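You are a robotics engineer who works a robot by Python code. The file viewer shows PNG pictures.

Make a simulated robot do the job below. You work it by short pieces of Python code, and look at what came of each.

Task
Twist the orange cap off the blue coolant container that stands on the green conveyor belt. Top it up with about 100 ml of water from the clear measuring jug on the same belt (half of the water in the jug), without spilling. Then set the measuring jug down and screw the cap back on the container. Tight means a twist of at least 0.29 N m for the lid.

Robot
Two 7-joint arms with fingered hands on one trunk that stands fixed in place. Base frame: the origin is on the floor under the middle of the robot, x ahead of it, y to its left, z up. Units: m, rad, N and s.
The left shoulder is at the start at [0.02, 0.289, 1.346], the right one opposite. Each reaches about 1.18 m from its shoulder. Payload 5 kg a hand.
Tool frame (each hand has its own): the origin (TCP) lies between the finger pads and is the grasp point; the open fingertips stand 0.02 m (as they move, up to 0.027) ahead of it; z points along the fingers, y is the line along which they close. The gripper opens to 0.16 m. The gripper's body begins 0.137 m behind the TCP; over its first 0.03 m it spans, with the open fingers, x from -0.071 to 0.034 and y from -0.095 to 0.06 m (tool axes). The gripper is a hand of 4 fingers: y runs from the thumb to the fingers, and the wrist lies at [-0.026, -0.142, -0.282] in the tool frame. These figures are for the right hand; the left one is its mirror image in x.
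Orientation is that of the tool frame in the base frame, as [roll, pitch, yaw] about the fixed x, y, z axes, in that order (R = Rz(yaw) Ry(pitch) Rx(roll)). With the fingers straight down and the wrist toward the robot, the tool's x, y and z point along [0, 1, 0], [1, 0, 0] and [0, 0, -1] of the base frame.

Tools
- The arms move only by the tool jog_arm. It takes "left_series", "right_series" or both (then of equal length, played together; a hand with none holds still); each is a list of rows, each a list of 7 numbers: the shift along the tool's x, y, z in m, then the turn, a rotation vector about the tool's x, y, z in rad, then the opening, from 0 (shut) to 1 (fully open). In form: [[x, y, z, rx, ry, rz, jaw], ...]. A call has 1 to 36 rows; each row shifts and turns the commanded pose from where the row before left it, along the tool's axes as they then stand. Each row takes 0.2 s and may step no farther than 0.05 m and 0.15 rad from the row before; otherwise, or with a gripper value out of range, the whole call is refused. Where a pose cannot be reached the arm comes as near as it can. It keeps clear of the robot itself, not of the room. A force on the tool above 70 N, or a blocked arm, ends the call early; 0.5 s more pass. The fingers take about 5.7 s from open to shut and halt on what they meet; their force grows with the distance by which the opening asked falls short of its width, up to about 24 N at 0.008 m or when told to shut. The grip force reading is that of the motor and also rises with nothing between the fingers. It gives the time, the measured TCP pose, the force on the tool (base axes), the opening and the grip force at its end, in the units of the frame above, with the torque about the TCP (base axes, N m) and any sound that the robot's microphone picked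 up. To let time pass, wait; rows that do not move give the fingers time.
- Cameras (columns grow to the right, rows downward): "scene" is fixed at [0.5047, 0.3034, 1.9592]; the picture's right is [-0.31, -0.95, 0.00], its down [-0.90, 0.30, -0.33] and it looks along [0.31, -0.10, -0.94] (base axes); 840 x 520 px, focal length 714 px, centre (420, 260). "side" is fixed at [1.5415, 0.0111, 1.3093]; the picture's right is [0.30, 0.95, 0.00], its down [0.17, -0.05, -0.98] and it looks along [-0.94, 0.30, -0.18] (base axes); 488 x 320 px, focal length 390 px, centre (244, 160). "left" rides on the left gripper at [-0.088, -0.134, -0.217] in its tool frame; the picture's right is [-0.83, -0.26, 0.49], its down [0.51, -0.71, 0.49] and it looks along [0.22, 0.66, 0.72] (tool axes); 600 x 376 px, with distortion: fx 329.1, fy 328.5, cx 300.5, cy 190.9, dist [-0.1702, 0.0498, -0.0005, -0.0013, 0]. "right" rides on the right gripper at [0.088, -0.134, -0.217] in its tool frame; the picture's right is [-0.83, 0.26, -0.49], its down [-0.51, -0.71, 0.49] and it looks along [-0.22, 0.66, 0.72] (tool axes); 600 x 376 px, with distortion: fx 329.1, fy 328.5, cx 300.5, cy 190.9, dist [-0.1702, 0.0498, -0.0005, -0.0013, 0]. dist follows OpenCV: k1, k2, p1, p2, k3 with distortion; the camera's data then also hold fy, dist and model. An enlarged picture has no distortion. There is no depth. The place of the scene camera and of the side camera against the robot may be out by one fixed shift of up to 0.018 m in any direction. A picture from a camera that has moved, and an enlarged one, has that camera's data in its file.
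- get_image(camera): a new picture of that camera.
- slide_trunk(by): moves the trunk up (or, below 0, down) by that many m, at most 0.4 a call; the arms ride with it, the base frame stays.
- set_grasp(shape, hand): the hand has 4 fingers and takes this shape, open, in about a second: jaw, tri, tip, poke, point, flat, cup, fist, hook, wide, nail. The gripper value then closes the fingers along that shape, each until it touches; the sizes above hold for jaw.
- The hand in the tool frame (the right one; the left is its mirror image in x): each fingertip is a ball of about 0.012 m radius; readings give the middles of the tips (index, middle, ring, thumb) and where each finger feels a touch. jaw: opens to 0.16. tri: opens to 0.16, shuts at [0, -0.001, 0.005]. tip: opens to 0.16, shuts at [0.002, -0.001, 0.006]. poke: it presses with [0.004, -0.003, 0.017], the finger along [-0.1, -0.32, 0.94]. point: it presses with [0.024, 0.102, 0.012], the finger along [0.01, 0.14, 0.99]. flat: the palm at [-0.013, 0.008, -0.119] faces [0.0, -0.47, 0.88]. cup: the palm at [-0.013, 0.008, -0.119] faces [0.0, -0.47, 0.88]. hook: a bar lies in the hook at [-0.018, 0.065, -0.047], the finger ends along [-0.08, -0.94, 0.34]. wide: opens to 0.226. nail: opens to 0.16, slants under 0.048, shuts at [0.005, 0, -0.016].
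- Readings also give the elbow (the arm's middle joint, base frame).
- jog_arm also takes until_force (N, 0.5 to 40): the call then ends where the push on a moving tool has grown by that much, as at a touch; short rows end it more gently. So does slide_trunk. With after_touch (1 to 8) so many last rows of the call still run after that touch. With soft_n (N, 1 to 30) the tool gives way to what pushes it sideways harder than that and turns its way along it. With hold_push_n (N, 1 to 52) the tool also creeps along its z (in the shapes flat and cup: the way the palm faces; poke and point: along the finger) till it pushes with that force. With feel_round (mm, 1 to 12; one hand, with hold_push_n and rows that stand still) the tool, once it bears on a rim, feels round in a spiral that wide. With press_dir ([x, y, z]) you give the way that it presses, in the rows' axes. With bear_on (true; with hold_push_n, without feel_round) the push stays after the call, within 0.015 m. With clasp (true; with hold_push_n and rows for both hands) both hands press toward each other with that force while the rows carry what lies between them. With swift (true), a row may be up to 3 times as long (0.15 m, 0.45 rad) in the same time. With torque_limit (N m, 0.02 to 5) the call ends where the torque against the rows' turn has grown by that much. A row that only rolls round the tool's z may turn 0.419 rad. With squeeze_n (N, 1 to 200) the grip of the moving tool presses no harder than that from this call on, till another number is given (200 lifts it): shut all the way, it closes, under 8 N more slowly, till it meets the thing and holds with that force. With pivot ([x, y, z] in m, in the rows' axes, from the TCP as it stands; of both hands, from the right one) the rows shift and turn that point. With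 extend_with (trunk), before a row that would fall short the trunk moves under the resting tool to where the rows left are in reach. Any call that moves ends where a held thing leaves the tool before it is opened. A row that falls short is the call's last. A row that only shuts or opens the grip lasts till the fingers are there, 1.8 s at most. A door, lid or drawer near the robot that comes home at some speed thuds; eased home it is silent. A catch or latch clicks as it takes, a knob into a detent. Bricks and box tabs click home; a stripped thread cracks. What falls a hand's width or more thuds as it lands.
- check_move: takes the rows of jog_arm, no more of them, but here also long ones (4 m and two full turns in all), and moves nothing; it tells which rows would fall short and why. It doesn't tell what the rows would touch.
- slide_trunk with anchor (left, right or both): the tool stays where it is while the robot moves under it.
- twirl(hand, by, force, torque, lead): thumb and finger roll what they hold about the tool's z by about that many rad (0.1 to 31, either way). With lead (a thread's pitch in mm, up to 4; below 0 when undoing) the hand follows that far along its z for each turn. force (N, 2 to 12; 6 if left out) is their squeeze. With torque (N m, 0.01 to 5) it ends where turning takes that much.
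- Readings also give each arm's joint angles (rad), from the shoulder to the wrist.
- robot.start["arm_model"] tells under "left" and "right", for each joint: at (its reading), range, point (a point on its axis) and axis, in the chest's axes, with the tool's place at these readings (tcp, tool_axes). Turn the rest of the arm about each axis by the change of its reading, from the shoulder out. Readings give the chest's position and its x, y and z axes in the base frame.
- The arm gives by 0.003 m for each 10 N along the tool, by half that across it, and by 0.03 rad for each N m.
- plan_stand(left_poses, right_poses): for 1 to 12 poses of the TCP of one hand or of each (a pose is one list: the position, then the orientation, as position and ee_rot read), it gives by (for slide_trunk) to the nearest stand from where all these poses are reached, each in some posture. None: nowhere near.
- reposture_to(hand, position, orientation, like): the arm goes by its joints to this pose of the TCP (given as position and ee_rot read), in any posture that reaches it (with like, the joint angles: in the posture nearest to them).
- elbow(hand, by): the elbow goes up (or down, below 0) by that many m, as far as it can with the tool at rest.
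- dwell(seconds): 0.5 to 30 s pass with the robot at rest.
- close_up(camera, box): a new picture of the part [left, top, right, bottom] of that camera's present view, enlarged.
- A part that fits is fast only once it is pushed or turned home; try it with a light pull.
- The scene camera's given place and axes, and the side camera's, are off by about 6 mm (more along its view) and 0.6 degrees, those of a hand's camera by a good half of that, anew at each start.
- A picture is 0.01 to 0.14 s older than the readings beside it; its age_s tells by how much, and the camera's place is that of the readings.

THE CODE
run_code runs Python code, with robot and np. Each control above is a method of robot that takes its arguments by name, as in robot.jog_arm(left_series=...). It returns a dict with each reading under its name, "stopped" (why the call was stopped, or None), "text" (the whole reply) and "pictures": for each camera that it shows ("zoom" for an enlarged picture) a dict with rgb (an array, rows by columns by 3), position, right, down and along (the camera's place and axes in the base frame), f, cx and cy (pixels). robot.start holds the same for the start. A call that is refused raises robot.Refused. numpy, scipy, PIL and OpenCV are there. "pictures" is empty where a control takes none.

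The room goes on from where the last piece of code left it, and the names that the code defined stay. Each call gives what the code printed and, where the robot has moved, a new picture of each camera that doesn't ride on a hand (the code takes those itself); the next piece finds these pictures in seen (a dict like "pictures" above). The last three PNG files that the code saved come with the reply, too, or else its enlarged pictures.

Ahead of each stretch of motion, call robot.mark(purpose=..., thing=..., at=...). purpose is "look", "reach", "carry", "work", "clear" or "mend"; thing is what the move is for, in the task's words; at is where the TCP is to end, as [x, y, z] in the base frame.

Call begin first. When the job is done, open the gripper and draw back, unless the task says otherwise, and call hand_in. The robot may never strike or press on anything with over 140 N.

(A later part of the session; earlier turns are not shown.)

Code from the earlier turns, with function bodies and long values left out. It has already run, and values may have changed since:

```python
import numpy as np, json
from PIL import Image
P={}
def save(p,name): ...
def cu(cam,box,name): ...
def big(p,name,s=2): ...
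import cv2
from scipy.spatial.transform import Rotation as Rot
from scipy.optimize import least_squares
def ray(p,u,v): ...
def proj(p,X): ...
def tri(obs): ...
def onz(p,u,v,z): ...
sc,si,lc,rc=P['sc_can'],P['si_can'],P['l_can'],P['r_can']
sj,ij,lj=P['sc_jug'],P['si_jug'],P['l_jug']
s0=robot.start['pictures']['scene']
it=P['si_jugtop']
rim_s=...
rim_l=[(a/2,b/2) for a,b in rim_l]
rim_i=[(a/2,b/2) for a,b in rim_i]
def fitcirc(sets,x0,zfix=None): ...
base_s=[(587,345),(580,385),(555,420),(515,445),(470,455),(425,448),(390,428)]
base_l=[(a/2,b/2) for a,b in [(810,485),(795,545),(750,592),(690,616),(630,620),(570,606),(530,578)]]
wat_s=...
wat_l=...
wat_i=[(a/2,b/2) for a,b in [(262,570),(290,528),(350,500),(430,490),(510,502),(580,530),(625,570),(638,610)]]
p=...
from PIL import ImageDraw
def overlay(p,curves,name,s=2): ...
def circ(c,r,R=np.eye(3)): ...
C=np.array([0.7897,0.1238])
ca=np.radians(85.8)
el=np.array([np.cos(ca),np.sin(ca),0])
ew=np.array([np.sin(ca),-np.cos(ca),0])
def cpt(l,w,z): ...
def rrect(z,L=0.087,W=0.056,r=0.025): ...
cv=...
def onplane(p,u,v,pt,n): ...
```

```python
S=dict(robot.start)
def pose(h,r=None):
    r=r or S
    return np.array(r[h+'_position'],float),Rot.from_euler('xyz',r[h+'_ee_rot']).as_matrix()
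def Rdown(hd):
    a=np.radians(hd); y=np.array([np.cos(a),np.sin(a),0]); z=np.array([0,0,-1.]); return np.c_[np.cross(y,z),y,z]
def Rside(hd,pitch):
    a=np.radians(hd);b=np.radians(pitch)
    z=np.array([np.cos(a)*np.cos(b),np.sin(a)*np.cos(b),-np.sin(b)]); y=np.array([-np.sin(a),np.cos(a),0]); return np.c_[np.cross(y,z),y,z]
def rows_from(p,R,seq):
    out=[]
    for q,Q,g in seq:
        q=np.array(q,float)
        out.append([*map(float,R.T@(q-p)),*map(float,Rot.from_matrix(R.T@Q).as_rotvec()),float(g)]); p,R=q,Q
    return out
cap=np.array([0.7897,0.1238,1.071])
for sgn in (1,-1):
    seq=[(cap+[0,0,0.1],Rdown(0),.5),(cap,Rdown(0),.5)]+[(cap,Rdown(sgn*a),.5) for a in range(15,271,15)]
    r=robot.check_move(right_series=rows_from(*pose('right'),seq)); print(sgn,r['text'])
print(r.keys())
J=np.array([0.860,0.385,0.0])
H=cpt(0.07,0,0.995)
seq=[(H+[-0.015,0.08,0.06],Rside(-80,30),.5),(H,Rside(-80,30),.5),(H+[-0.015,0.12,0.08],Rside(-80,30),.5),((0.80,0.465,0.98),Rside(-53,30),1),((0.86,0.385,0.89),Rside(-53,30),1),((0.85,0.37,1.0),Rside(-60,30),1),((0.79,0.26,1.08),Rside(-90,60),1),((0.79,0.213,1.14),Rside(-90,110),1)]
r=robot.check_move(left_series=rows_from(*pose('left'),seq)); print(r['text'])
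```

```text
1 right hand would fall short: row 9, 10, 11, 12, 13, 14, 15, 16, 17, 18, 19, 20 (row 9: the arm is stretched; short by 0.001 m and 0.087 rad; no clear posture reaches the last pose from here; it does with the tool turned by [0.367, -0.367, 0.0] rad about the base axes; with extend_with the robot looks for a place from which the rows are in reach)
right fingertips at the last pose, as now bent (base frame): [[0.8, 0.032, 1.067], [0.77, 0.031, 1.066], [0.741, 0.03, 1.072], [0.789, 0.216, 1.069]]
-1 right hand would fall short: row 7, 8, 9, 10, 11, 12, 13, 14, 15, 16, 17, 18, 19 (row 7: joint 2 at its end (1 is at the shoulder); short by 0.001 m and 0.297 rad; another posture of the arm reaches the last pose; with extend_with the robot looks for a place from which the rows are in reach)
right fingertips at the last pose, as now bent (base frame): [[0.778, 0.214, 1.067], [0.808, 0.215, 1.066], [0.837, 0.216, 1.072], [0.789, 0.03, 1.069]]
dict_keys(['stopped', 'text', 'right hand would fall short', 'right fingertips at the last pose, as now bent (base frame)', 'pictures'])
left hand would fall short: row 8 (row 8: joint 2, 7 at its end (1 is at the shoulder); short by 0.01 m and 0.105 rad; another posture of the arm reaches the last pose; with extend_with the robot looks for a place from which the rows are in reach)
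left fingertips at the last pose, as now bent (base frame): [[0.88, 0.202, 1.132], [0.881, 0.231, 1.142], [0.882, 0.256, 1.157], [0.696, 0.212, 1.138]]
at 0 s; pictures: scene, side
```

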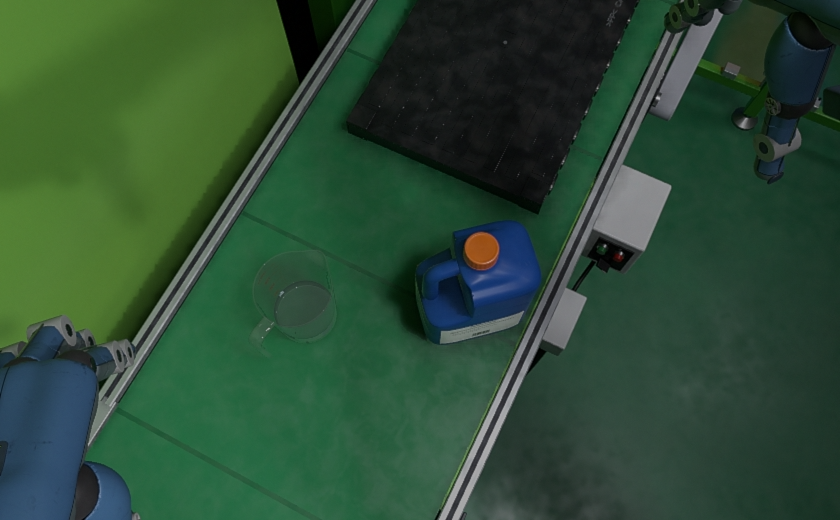

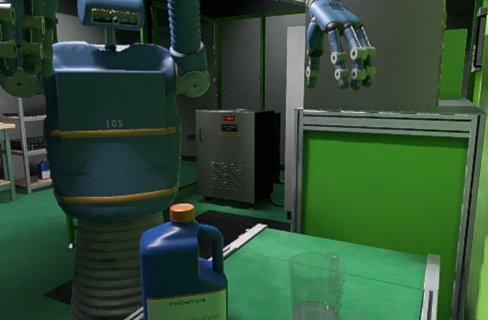

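```python
AM=robot.start['arm_model']
CH0=np.array(robot.start['chest position']); CA=np.array(robot.start['chest axes']).T
def fkc(h,q):
    m=AM[h]; R=np.eye(3); t=np.zeros(3); pts=[];axs=[]
    for i in range(7):
        a=np.array(m['axis'][i]);a=a/np.linalg.norm(a); p=np.array(m['point'][i])
        pts.append(R@p+t);axs.append(R@a)
        Ri=Rot.from_rotvec(a*(q[i]-m['at'][i])).as_matrix()
        t=R@(p-Ri@p)+t; R=R@Ri
    return R@np.array(m['tcp'])+t, R@np.array(m['tool_axes']).T, np.array(pts),np.array(axs)
for h in ('left','right'):
    p,R,pts,_=fkc(h,S[h+'_joint angles']); print(h,CH0+CA@p,S[h+'_position'],CH0+CA@pts[3],S[h+'_elbow']); print((CA@R).round(3))
OFF=np.array([0.0095,0.0015,-0.0066])
def fk(h,q,dz=0):
    p,R,pts,ax=fkc(h,q); o=CH0+OFF+[0,0,dz]
    return o+CA@p,CA@R,o+pts@CA.T,ax@CA.T
def ik(h,p,R,q0,dz=0,it=100):
    rg=np.array(AM[h]['range']); q=np.array(q0,float)
    for k in range(it):
        pp,RR,pts,ax=fk(h,q,dz)
        e=np.r_[p-pp,0.3*Rot.from_matrix(R@RR.T).as_rotvec()]
        if np.linalg.norm(e)<1e-4: break
        Jm=np.r_[np.cross(ax,pp-pts).T,0.3*ax.T]
        dq=Jm.T@np.linalg.solve(Jm@Jm.T+1e-4*np.eye(6),e); dq*=min(1,0.4/np.abs(dq).max())
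        q=np.clip(q+dq,rg[:,0],rg[:,1])
    return q,np.linalg.norm(e),pts[3]
rng=np.random.default_rng(0)
def sols(h,p,R,n=40,dz=0):
    rg=np.array(AM[h]['range']);out=[]
    for i in range(n):
        q,e,elb=ik(h,np.array(p),R,rng.uniform(rg[:,0],rg[:,1]),dz,60)
        if e<1e-3: out.append((min((q-rg[:,0]).min(),(rg[:,1]-q).min()),q,elb))
    out.sort(key=lambda a:-a[0]); return out
np.set_printoptions(suppress=True,precision=4,linewidth=160)
for nm,p,R in [('hold',H,Rside(-80,30)),('jug',(0.86,0.385,0.89),Rside(-53,25)),('pour',(0.79,0.213,1.14),Rside(-90,105))]:
    print(nm)
    for m,q,e in sols('left',p,R)[:14]: print('  ',round(m,2),q.round(2),e.round(2))
```

```text
left [0.61917432 0.53777972 1.32371652] [0.6291, 0.5388, 1.3166] [0.27188082 0.21848218 1.71045573] [0.2763, 0.2144, 1.711]
[[-0.002  1.     0.008]
 [ 1.     0.002 -0.   ]
 [-0.     0.008 -1.   ]]
right [ 0.78200148 -0.11094891  1.34726558] [0.7918, -0.1111, 1.3411] [ 0.25359542 -0.25552552  1.72797026] [0.2521, -0.2563, 1.7297]
[[-0.001  1.     0.005]
 [ 1.     0.     0.001]
 [ 0.001  0.005 -1.   ]]
hold
   0.87 [ 1.41  0.97  1.27  1.64 -0.37  0.03 -0.08] [0.3  0.64 1.29]
   0.87 [ 1.41  0.97  1.27  1.64 -0.4   0.03 -0.05] [0.3  0.64 1.29]
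   0.87 [ 1.38  0.98  1.31  1.64  0.2   0.03 -0.66] [0.3  0.64 1.28]
   0.87 [ 1.37  0.98  1.33  1.64  0.43  0.03 -0.91] [0.3  0.64 1.28]
   0.87 [ 1.37  0.98  1.33  1.64  0.41  0.03 -0.89] [0.3  0.64 1.28]
   0.87 [ 1.17  0.99  1.6   1.64 -1.86 -0.13  1.28] [0.28 0.65 1.23]
   0.87 [ 1.39  0.97  1.31  1.64  0.08  0.03 -0.54] [0.3  0.64 1.28]
   0.87 [ 1.39  0.97  1.3   1.64 -0.03  0.03 -0.43] [0.3  0.64 1.28]
   0.76 [ 1.57  0.93  1.05  1.64  1.88 -0.12 -2.24] [0.32 0.63 1.32]
   0.66 [ 2.    0.26 -0.03  1.64 -1.1   0.91  1.53] [0.44 0.41 1.49]
   0.56 [ 1.33  0.98  1.38  1.64 -2.3  -0.05  1.8 ] [0.3  0.64 1.27]
   0.39 [ 0.78  0.91  2.18  1.64  1.32  0.39 -2.13] [0.25 0.63 1.14]
   0.3 [ 1.92 -0.1  -0.4   1.64 -0.87  1.24  1.78] [0.46 0.26 1.46]
   0.22 [ 0.67  0.86  2.35  1.64 -1.85 -0.48  0.95] [0.24 0.61 1.11]
jug
   1.09 [ 1.08  1.    1.46  1.43 -0.86  0.32  0.49] [0.27 0.65 1.21]
   1.08 [ 1.23  0.98  1.23  1.43 -0.91  0.39  0.65] [0.28 0.65 1.24]
   1.08 [ 1.67  0.69  0.37  1.43 -0.87  0.75  1.18] [0.38 0.57 1.34]
   1.08 [ 1.65  0.73  0.45  1.43 -0.89  0.71  1.12] [0.37 0.58 1.33]
   1.08 [ 1.62  0.77  0.52  1.43 -0.9   0.67  1.08] [0.36 0.59 1.33]
   1.01 [ 1.71  0.6   0.24  1.43 -0.83  0.82  1.26] [0.4  0.54 1.36]
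   0.98 [ 1.71  0.57  0.2   1.43 -0.81  0.85  1.29] [0.41 0.53 1.36]
   0.87 [ 0.92  1.    1.7   1.43 -0.74  0.25  0.26] [0.25 0.65 1.18]
   0.64 [ 1.58  0.82  0.62  1.43  2.22 -0.63 -2.12] [0.35 0.6  1.31]
   0.57 [ 1.69  0.17 -0.3   1.43 -0.56  1.12  1.7 ] [0.47 0.38 1.36]
   0.55 [ 1.26  0.98  1.17  1.43  2.22 -0.41 -2.45] [0.29 0.64 1.24]
   0.52 [ 0.7   0.96  2.05  1.43 -0.34  0.18 -0.3 ] [0.22 0.64 1.13]
   0.52 [ 1.72  0.54  0.16  1.43  2.35 -0.87 -1.82] [0.42 0.52 1.36]
   0.44 [ 0.65  0.95  2.12  1.43 -0.19  0.17 -0.49] [0.22 0.64 1.12]
pour
   0.85 [ 2.09  0.48  1.01  1.65  1.3   1.16 -2.  ] [0.39 0.47 1.53]
   0.78 [ 2.03  0.52  1.11  1.65 -1.9  -1.23  1.11] [0.4  0.49 1.5 ]
   0.7 [ 2.27  0.35  0.73  1.65  1.46  0.94 -1.96] [0.37 0.42 1.59]
   0.62 [ 2.35  0.25  0.58  1.65 -1.57 -0.8   1.19] [0.36 0.38 1.63]
   0.52 [ 1.73  0.58  1.53  1.65 -2.11 -1.48  0.99] [0.42 0.51 1.4 ]
   0.51 [ 1.72  0.58  1.55  1.65 -2.12 -1.5   0.99] [0.42 0.51 1.4 ]
   0.48 [ 1.68  0.58  1.6   1.65  0.99  1.53 -2.17] [0.42 0.51 1.38]
   0.4 [ 2.46  0.    0.29  1.65  1.89  0.51 -2.02] [0.34 0.28 1.67]
   0.39 [ 2.47 -0.02  0.27  1.65  1.92  0.5  -2.04] [0.34 0.28 1.67]
   0.38 [ 2.47 -0.02  0.26  1.65  1.93  0.49 -2.04] [0.33 0.27 1.67]
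   0.33 [ 1.47  0.55  1.89  1.65  0.82  1.67 -2.29] [0.43 0.5  1.31]
   0.0 [ 2.5  -0.33 -0.05  1.65  2.86  0.25 -2.73] [0.31 0.15 1.66]
at 0 s; pictures: none, as the robot has not moved
```

```python
def chk(h,seq):
    r=robot.check_move(**{h+'_series':rows_from(*pose(h),seq)}); return r['text'].split('\n')[0]
for hd in (-53,-70,-90):
  for gp in (20,30):
    f=np.array([np.cos(np.radians(hd)),np.sin(np.radians(hd)),0]); N=np.array([0.79,0.124,0])
    seq=[(H+[-0.015,0.08,0.06],Rside(-80,30),.5),(H,Rside(-80,30),.5),(H+[-0.015,0.12,0.08],Rside(-80,30),.5),((0.80,0.465,0.98),Rside(-53,gp),1),((0.86,0.385,0.89),Rside(-53,gp),1),((0.85,0.37,1.0),Rside(-55,gp),1),(N-0.15*f+[0,0,1.08],Rside(hd,gp+30),1),(N-0.1*f+[0,0,1.12],Rside(hd,gp+60),1),(N-0.09*f+[0,0,1.14],Rside(hd,gp+70),1),(N-0.085*f+[0,0,1.145],Rside(hd,gp+80),1)]
    print(hd,gp,chk('left',seq))
seq=[(cap+[0,0,0.1],Rdown(-30),.5),(cap,Rdown(-30),.5)]+[(cap,Rdown(-a),.5) for a in range(35,80,5)]
print(chk('right',seq))
seq=[(cap+[0,0,0.1],Rdown(-40),.5),(cap,Rdown(-40),.5)]+[(cap,Rdown(a),.5) for a in [0,40,80,85,90,95,100,105]]
print(chk('right',seq))
for a in range(-90,121,30):
    print(a)
    for m,q,e in sols('right',cap,Rdown(a),20)[:4]: print('  ',round(m,2),q.round(2),e.round(2))
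```

```text
-53 20 every row is in reach
-53 30 every row is in reach
-70 20 every row is in reach
-70 30 every row is in reach
-90 20 every row is in reach
-90 30 every row is in reach
right hand would fall short: row 9, 10, 11 (row 9: joint 2 at its end (1 is at the shoulder); short by 0.001 m and 0.105 rad; no clear posture reaches the last pose from here; it does with the tool turned by [0.454, -0.262, 0.0] rad about the base axes; with extend_with the robot looks for a place from which the rows are in reach)
right hand would fall short: row 10 (row 10: the arm is stretched; short by 0.002 m and 0.087 rad; no clear posture reaches the last pose from here; it does with the tool turned by [0.454, -0.262, 0.0] rad about the base axes; with extend_with the robot looks for a place from which the rows are in reach)
-90
-60
-30
   0.28 [ 1.68 -0.13  1.42  1.08  1.1   1.58 -1.41] [ 0.47 -0.2   1.38]
   0.26 [ 1.74 -0.14  1.33  1.08  1.21  1.53 -1.38] [ 0.46 -0.19  1.41]
   0.26 [ 1.49 -0.13  1.73  1.08 -2.37 -1.75  1.62] [ 0.47 -0.2   1.31]
   0.19 [ 1.92 -0.21  1.02  1.08  1.53  1.32 -1.34] [ 0.44 -0.16  1.47]
0
   0.46 [ 1.51  0.06  1.69  1.3   0.88  1.44 -1.9 ] [ 0.48 -0.28  1.32]
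   0.4 [ 1.88  0.    1.15  1.3  -1.82 -1.09  1.43] [ 0.46 -0.26  1.46]
   0.32 [ 2.02 -0.08  0.93  1.3  -1.62 -0.92  1.46] [ 0.44 -0.22  1.51]
   0.23 [ 2.12 -0.18  0.74  1.3   1.72  0.76 -1.69] [ 0.41 -0.19  1.55]
30
   0.58 [ 1.64  0.18  1.5   1.32  1.23  1.02 -2.4 ] [ 0.48 -0.33  1.37]
   0.37 [ 2.08 -0.03  0.77  1.32 -1.25 -0.49  0.75] [ 0.43 -0.25  1.54]
60
   0.5 [ 1.87  0.1   1.05  1.14 -0.91 -0.65 -0.27] [ 0.46 -0.3   1.45]
   0.47 [ 1.92  0.07  0.95  1.14 -0.76 -0.6  -0.34] [ 0.46 -0.29  1.47]
   0.02 [ 2.17 -0.38  0.08  1.14  0.93 -0.66 -1.31] [ 0.39 -0.12  1.55]
   0.01 [1.33 0.11 2.06 1.13 1.24 1.22 2.99] [ 0.47 -0.31  1.25]
90
   0.25 [ 1.35 -0.08  2.32  0.71 -1.8  -1.46 -0.93] [ 0.47 -0.22  1.26]
   0.01 [ 1.94 -0.39 -0.12  0.71 -2.18  1.16  1.54] [ 0.43 -0.12  1.46]
   0.0 [ 1.81 -0.06  0.91  0.71  2.86  1.03  1.95] [ 0.47 -0.23  1.42]
   0.0 [ 1.81 -0.06  0.91  0.71  2.86  1.03  1.95] [ 0.47 -0.23  1.42]
120
at 0 s; pictures: scene, side
```

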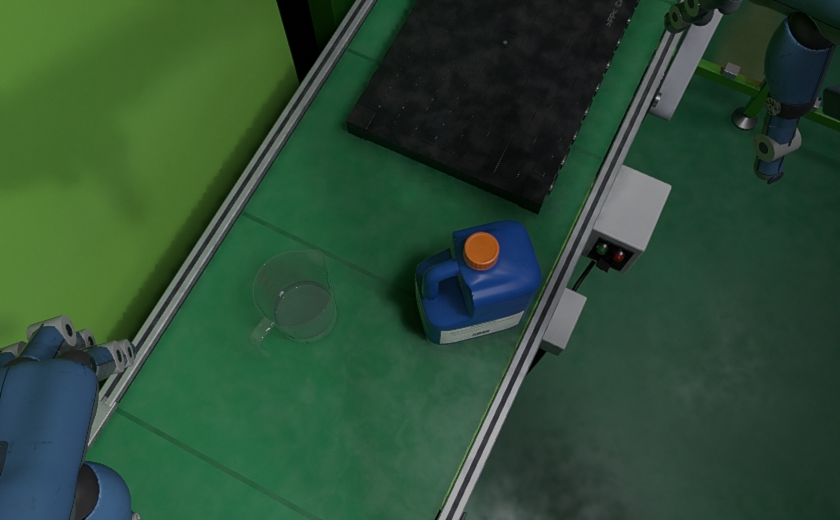

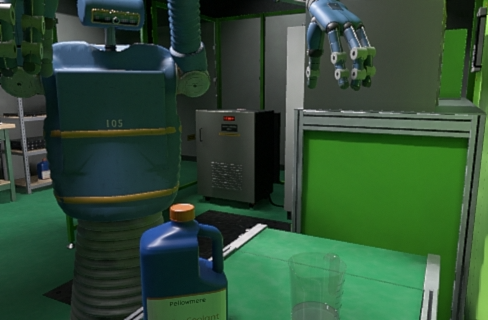

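```python
i0=robot.start['pictures']['side']
for u,v in [(262,226),(430,258),(350,243)]: print(onz(i0,u,v,0.815))
print(onz(i0,290,220,0.0),onz(i0,300,232,0.0))
p=cu('side',[230,0,488,300],'si_room');big(p,'si_room.png')
p=cu('side',[290,0,400,100],'si_hand');big(p,'si_hand.png')
```

```text
[0.2647 0.4823 0.815 ]
[0.672  0.8635 0.815 ]
[0.5009 0.7006 0.815 ]
[-1.92  1.59  0.  ] [-1.5833  1.5403  0.    ]
si_room (320, 488, 3) {'position': array([1.5415, 0.0111, 1.3093]), 'right': array([0.3004, 0.9538, 0.    ]), 'down': array([ 0.1718, -0.0541, -0.9836]), 'along': array([-0.9382,  0.2955, -0.1801]), 'f': 415.9, 'cx': 227.7, 'cy': 170.7, 'age_s': 0.048}
si_hand (320, 488, 3) {'position': array([1.5415, 0.0111, 1.3093]), 'right': array([0.3004, 0.9538, 0.    ]), 'down': array([ 0.1718, -0.0541, -0.9836]), 'along': array([-0.9382,  0.2955, -0.1801]), 'f': 1247.7, 'cx': -79.2, 'cy': 512.0, 'age_s': 0.048}
at 0 s; pictures: si_room.png, si_hand.png
```

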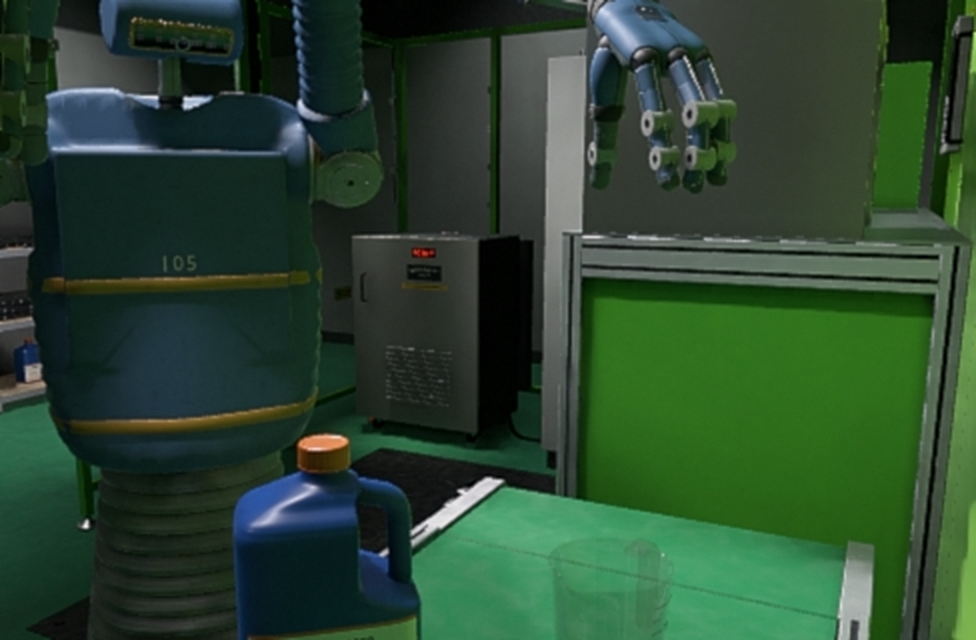

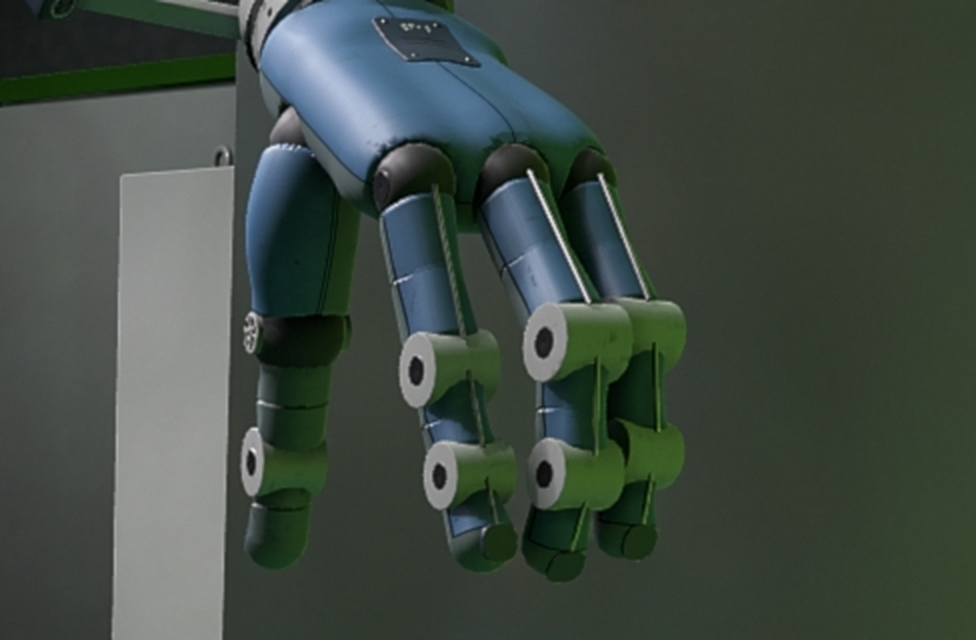

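```python
from scipy.interpolate import CubicSpline, PchipInterpolator
from scipy.spatial.transform import RotationSpline, Slerp
def path(wps,n,ease=True):
    ps=np.array([w[0] for w in wps],float); Rs=Rot.from_matrix([w[1] for w in wps]); gs=[w[2] for w in wps]
    d=[max(np.linalg.norm(ps[i+1]-ps[i]),(Rs[i].inv()*Rs[i+1]).magnitude()/3,1e-4) for i in range(len(ps)-1)]
    s=np.r_[0,np.cumsum(d)];s/=s[-1]
    if ease:
        k=np.arange(n)+0.5; v=np.minimum(1,np.minimum(k,n-k)/max(1,n*0.25))+0.08; u=np.cumsum(v)/v.sum()
    else: u=np.arange(1,n+1)/n
    u=np.clip(u,0,1)
    Pp=PchipInterpolator(s,ps)(u); Rr=Slerp(s,Rs)(u).as_matrix(); G=np.interp(u,s,gs)
    return [(Pp[i],Rr[i],G[i]) for i in range(n)]
def show(r,hs=('left','right')):
    print('t',r.get('t'),'stopped',r['stopped'])
    for k,v in r.items():
        if k in('text','pictures','t','stopped','chest axes','trunk travel left (down, up)'): continue
        if (k.startswith('left') and 'left' not in hs) or (k.startswith('right') and 'right' not in hs): continue
        print(' ',k,v)
CMD={h:pose(h) for h in ('left','right')}; GR={'left':1.0,'right':1.0}
def go(left=None,right=None,quiet=False,**kw):
    a={}
    for h,seq in (('left',left),('right',right)):
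        if seq: a[h+'_series']=rows_from(*CMD[h],seq)
    r=robot.jog_arm(**a,**kw); S.update(r)
    for h,seq in (('left',left),('right',right)):
        if seq:
            p,R=pose(h); e=p-seq[-1][0]; er=Rot.from_matrix(R@seq[-1][1].T).as_rotvec()
            print(h,'err',e.round(4),er.round(3))
            CMD[h]=(np.array(seq[-1][0],float),seq[-1][1]) if not r['stopped'] else (p,R); GR[h]=seq[-1][2]
    if not quiet: show(r,[h for h,s in (('left',left),('right',right)) if s])
    return r
def sim(h,seq,q=None,every=3):
    q=np.array(S[h+'_joint angles']) if q is None else q
    for i,(p,R,g) in enumerate(seq):
        q,e,elb=ik(h,p,R,q)
        if i%every==0 or i==len(seq)-1: print(i,q.round(2),round(e,3),elb.round(2))
    return q
H=cpt(0.069,0,0.99); RH=Rside(-82,28)
Lpre=H-0.10*RH[:,2]
Ls=path([(*CMD['left'],1.0),(Lpre+[-0.03,0.07,0.07],Rside(-82,36),0.6),(Lpre,RH,0.42)],20)
Rs_=path([(*CMD['right'],1.0),(cap+[0,-0.03,0.14],Rdown(-40),0.65),(cap+[0,0,0.085],Rdown(-45),0.5)],20)
q=sim('left',Ls); sim('right',Rs_)
print(robot.check_move(left_series=rows_from(*CMD['left'],Ls),right_series=rows_from(*CMD['right'],Rs_))['text'])
```

```text
0 [ 2.57 -0.22 -0.98  1.79 -1.84  1.03  1.77] 0.0 [0.28 0.22 1.7 ]
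3 [ 2.54 -0.17 -0.92  1.78 -1.78  1.05  1.8 ] 0.0 [0.3  0.24 1.7 ]
6 [ 2.48 -0.07 -0.81  1.77 -1.66  1.07  1.84] 0.0 [0.32 0.29 1.68]
9 [ 2.39  0.05 -0.67  1.75 -1.52  1.09  1.84] 0.0 [0.35 0.33 1.65]
12 [ 2.26  0.16 -0.52  1.71 -1.38  1.13  1.82] 0.0 [0.39 0.38 1.6 ]
15 [ 2.12  0.2  -0.38  1.65 -1.26  1.15  1.78] 0.0 [0.42 0.39 1.54]
18 [ 2.04  0.21 -0.31  1.61 -1.21  1.16  1.76] 0.0 [0.43 0.39 1.51]
19 [ 2.03  0.21 -0.3   1.6  -1.2   1.16  1.76] 0.0 [0.43 0.39 1.5 ]
0 [ 2.66 -0.06  0.28  1.42 -0.39 -0.65  0.5 ] 0.0 [ 0.26 -0.25  1.72]
3 [ 2.66 -0.17  0.26  1.39 -0.36 -0.67  0.63] 0.0 [ 0.26 -0.2   1.71]
6 [ 2.63 -0.35  0.21  1.32 -0.3  -0.74  0.85] 0.0 [ 0.26 -0.13  1.69]
9 [ 2.54 -0.4   0.3   1.21 -0.49 -0.89  1.19] 0.0 [ 0.29 -0.1   1.66]
12 [ 2.39 -0.4   0.47  1.06 -0.74 -1.11  1.51] 0.0 [ 0.33 -0.1   1.61]
15 [ 2.21 -0.4   0.64  0.91 -0.98 -1.31  1.7 ] 0.0 [ 0.37 -0.09  1.56]
18 [ 2.1  -0.4   0.74  0.84 -1.12 -1.39  1.78] 0.0 [ 0.39 -0.09  1.52]
19 [ 2.09 -0.4   0.75  0.84 -1.14 -1.4   1.79] 0.0 [ 0.39 -0.09  1.52]
every row is in reach
left fingertips at the last pose, as now bent (base frame): [[0.873, 0.281, 1.045], [0.872, 0.295, 1.018], [0.87, 0.314, 0.995], [0.689, 0.263, 1.036]]
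right fingertips at the last pose, as now bent (base frame): [[0.861, 0.067, 1.152], [0.84, 0.045, 1.151], [0.82, 0.024, 1.157], [0.723, 0.189, 1.154]]
at 0 s; pictures: scene, side
```

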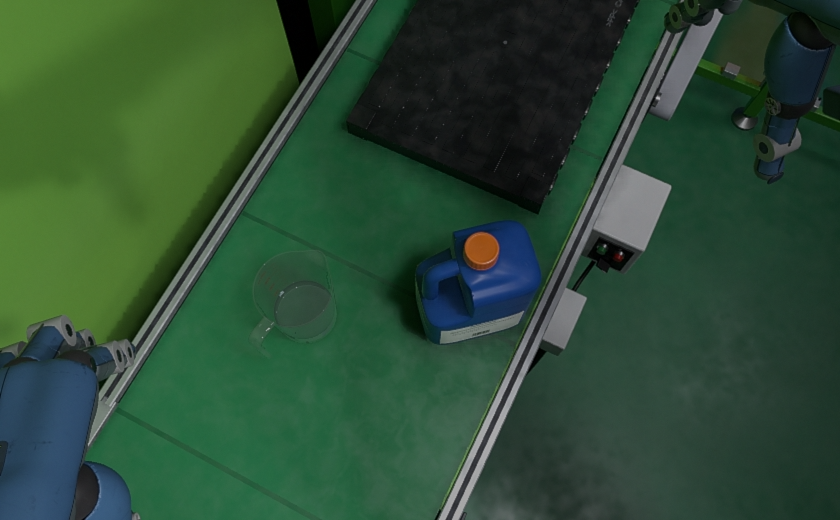

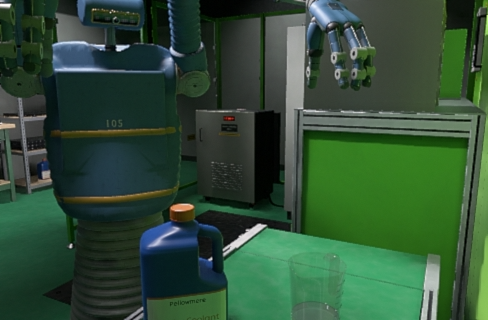

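```python
Rs_=path([(*CMD['right'],1.0),(cap+[0,-0.03,0.13],Rdown(-30),0.65),(cap+[0,0,0.07],Rdown(-35),0.5)],20)
robot.mark(purpose='reach',thing='orange cap and handle of the coolant container',at=(cap+[0,0,0.07]).tolist())
r=robot.set_grasp(shape='tri',hand='right'); S.update(r)
r=go(Ls,Rs_)
def img(c,name,s=2):
    p=robot.get_image(camera=c)['pictures'][c]; P[name]=p; big(p,name+'.png',s); return p
img('left','l1');img('right','r1')
```

```text
left err [-0.0006 -0.0012  0.0006] [ 0.004  0.003 -0.004]
right err [-0.0003  0.0001  0.0019] [ 0.002 -0.004  0.004]
t 6.5 stopped None
  left_position [0.7819, 0.2789, 1.0375]
  left_ee_rot [-3.137, 1.078, 1.71]
  left_force [-0.3, 0.0, -0.3]
  left_wrist_torque [0.0, 0.01, 0.03]
  left_finger_gap 0.0666
  left_grip_force 0.0
  left_shape jaw
  left_fingertips [[-0.0108, 0.0459, 0.0062], [0.0191, 0.0457, 0.0075], [0.0494, 0.047, 0.0001], [0.0002, -0.0469, 0.005]]
  left_joint angles [2.033, 0.199, -0.307, 1.609, -1.194, 1.166, 1.751]
  left_elbow [0.4255, 0.3869, 1.5107]
  right_position [0.7894, 0.1239, 1.1429]
  right_ee_rot [3.139, -0.004, 0.964]
  right_force [0.4, -0.2, -0.1]
  right_wrist_torque [0.05, -0.01, 0.03]
  right_finger_gap 0.0788
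  right_grip_force 0.0
  right_shape tri
  right_fingertips [[0.0151, 0.0512, 0.0056], [-0.0147, 0.0522, 0.0053], [-0.0451, -0.0108, -0.0869], [0.0005, -0.0527, 0.0049]]
  right_joint angles [2.169, -0.36, 0.707, 1.023, -1.133, -1.201, 1.737]
  right_elbow [0.3769, -0.1124, 1.5541]
  left joints allow a turn about the tool's z of [1.571, -0.873]
  right joints allow a turn about the tool's z of [0.349, -2.269]
  chest position [0.0118, 0.004, 1.3448]
at 6 s; pictures: scene, side, l1.png, r1.png
```

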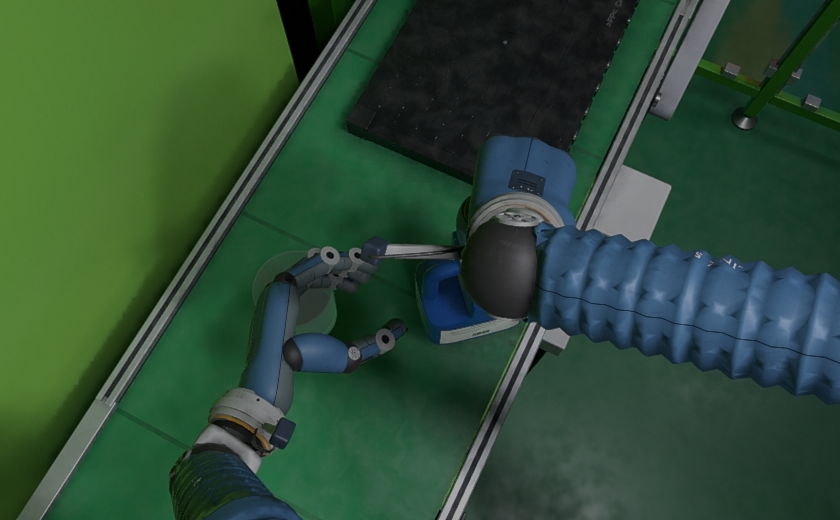

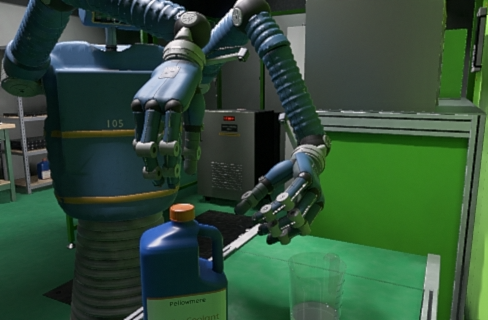

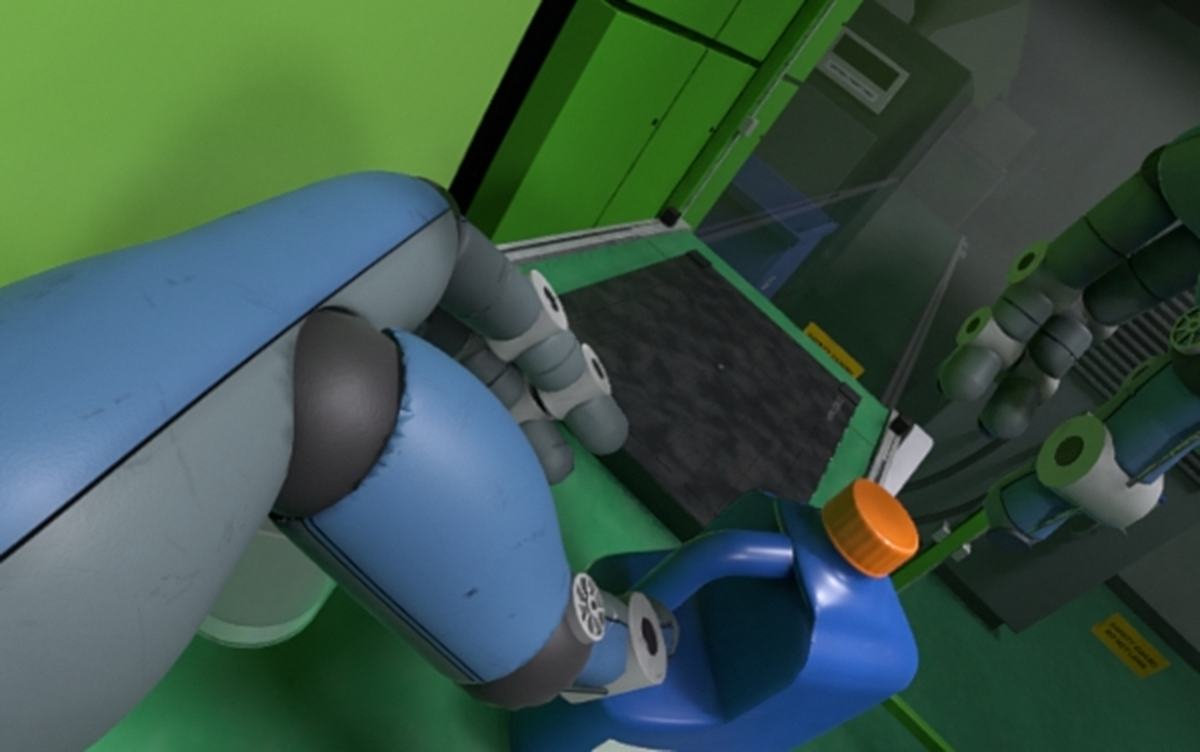

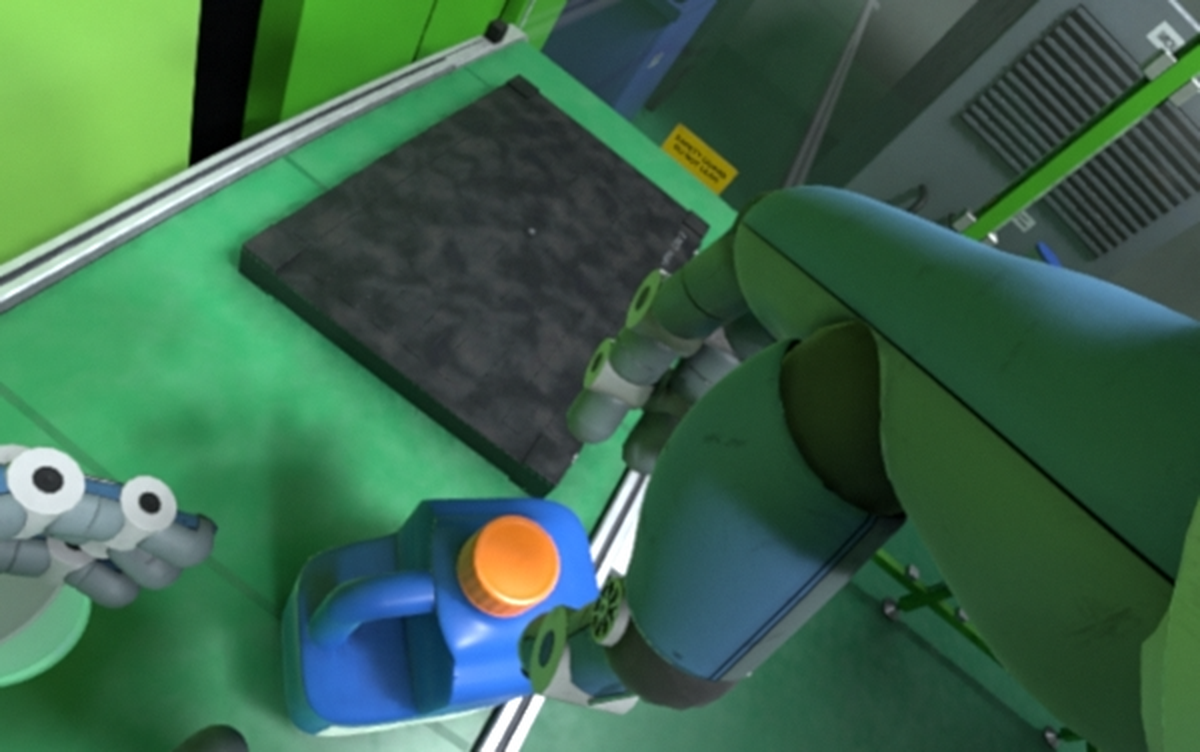

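```python
def zoomat(cam,X,name,w=100,base=None):
    base=base or robot.get_image(camera=cam)['pictures'][cam]
    u,v=proj(base,X)[0]; Hh,W=base['rgb'].shape[:2]; h=w*Hh/W
    l=int(np.clip(u-w/2,0,W-w)); t=int(np.clip(v-h/2,0,Hh-h))
    p=robot.close_up(camera=cam,box=[l,t,int(l+w),int(t+h)])['pictures']['zoom']; P[name]=p; return p
def orange_contour(p):
    hsv=cv2.cvtColor(np.asarray(p['rgb']).astype(np.uint8),cv2.COLOR_RGB2HSV)
    m=(((hsv[...,0]<33)|(hsv[...,0]>172))&(hsv[...,1]>70)&(hsv[...,2]>25)).astype(np.uint8)
    m=cv2.morphologyEx(m,cv2.MORPH_OPEN,np.ones((3,3)))
    c=max(cv2.findContours(m,cv2.RETR_EXTERNAL,cv2.CHAIN_APPROX_NONE)[0],key=cv2.contourArea)
    return c[:,0,:].astype(float)+0.5
DIRS=np.c_[np.cos(np.arange(24)*np.pi/12),np.sin(np.arange(24)*np.pi/12)]
def capmodel(x,R=np.eye(3)):
    c=np.array(x[:3]);u=R[:,2]
    return np.r_[circ(c,x[3]-0.002,R),circ(c-0.002*u,x[3]-0.0004,R),circ(c-x[4]*u,x[3],R)]
def capres(p,cont,x,R=np.eye(3)):
    uv=proj(p,capmodel(x,R)); dep=(x[:3]-p['position'])@p['along']
    return ((uv@DIRS.T).max(0)-(cont@DIRS.T).max(0)-0.5)*dep/p['f']
zl=zoomat('left',cap,'zl1',110,P['l1']); zr=zoomat('right',cap,'zr1',110,P['r1'])
views=['zl1','zr1','l_can','r_can','sc_cap','si_cap']
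CT={k:orange_contour(P[k]) for k in views}
for vs in (views[:2],views[:4],['zr1','r_can'],['zl1','l_can'],views):
    r=least_squares(lambda x:np.concatenate([capres(P[k],CT[k],x) for k in vs]),[.79,.124,1.076,.024,.022],x_scale=.001)
    print(vs,r.x.round(4),r.fun.std().round(5))
hv=np.array([cpt(0.07,0,z) for z in (0.935,1.005)]+[cpt(0.055,0,1.02),cpt(0.03,0,1.024)])
cv=[(capmodel([.7897,.1238,1.076,.0235,.022]),'white'),(hv,'red')]
overlay(P['l1'],cv,'a.png');overlay(P['r1'],cv,'b.png');overlay(zr,cv,'c.png')
```

```text
['zl1', 'zr1'] [0.792  0.1326 1.0788 0.023  0.0231] 0.00172
['zl1', 'zr1', 'l_can', 'r_can'] [0.7922 0.127  1.0768 0.0235 0.0235] 0.00275
['zr1', 'r_can'] [0.7951 0.1296 1.0687 0.0236 0.0221] 0.00076
['zl1', 'l_can'] [0.7955 0.1202 1.0725 0.0242 0.0235] 0.00101
['zl1', 'zr1', 'l_can', 'r_can', 'sc_cap', 'si_cap'] [0.7918 0.1247 1.076  0.0236 0.0233] 0.00334
at 6 s; pictures: a.png, b.png, c.png
```

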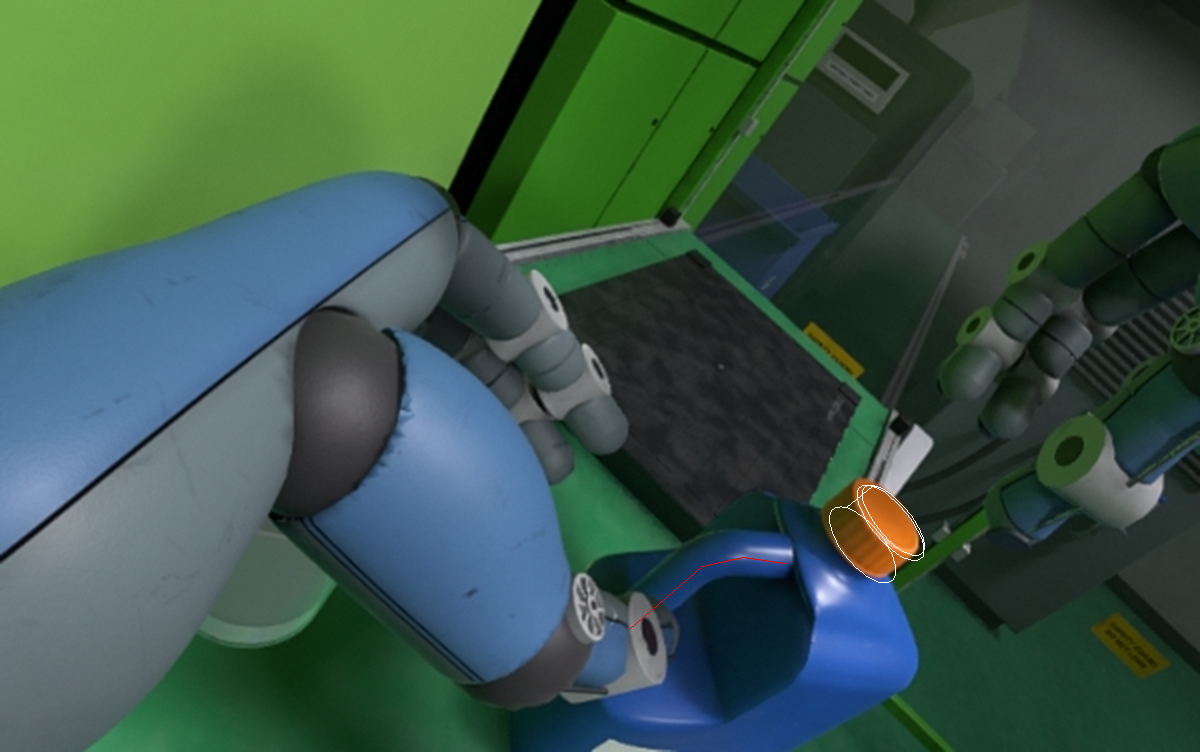

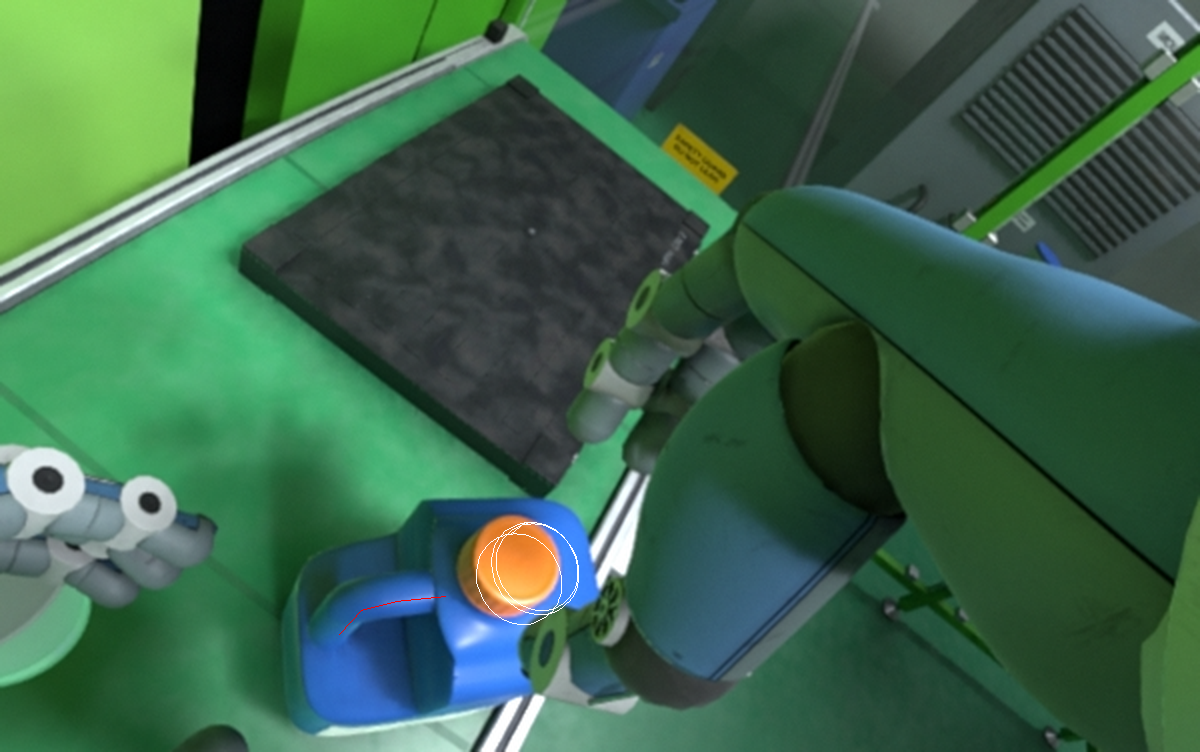

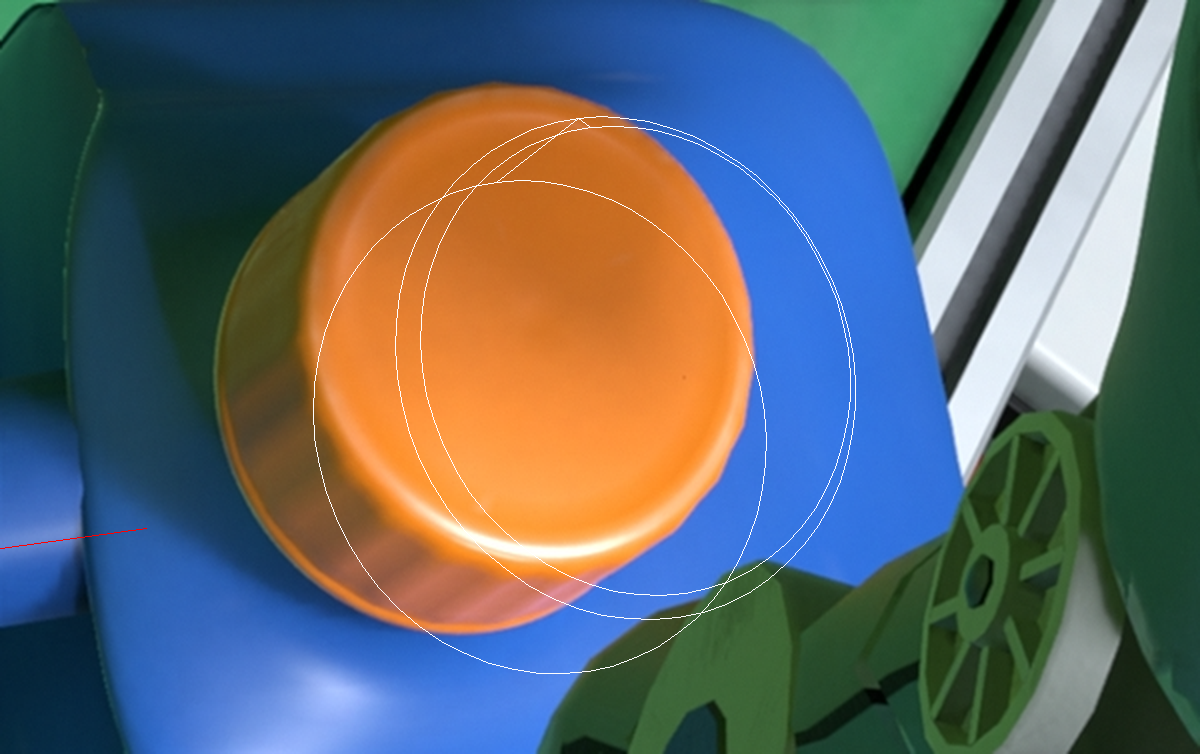

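```python
def tips(h,r=None):
    r=r or S; p,R=pose(h,r); return p+np.array(r[h+'_fingertips'])@R.T
def ball(p,X,r=0.012):
    d=X-p['position'];d/=np.linalg.norm(d);a=np.cross(d,[0.3,0.2,1]);a/=np.linalg.norm(a); return circ(X,r,np.c_[a,np.cross(d,a),d])
def tipcv(p): return [(ball(p,X),'yellow') for h in ('left','right') for X in tips(h)]
S1=dict(S)
a=zoomat('left',cap+[0,0,0.05],'zl1b',210,P['l1']); overlay(a,tipcv(a)+cv,'a.png')
b=zoomat('side',np.array([0.79,0.2,1.09]),'zi1b',200); overlay(b,tipcv(b)+cv,'b.png',2.5)
overlay(P['r1'],tipcv(P['r1']),'c.png')
```

```text
at 6 s; pictures: a.png, b.png, c.png
```

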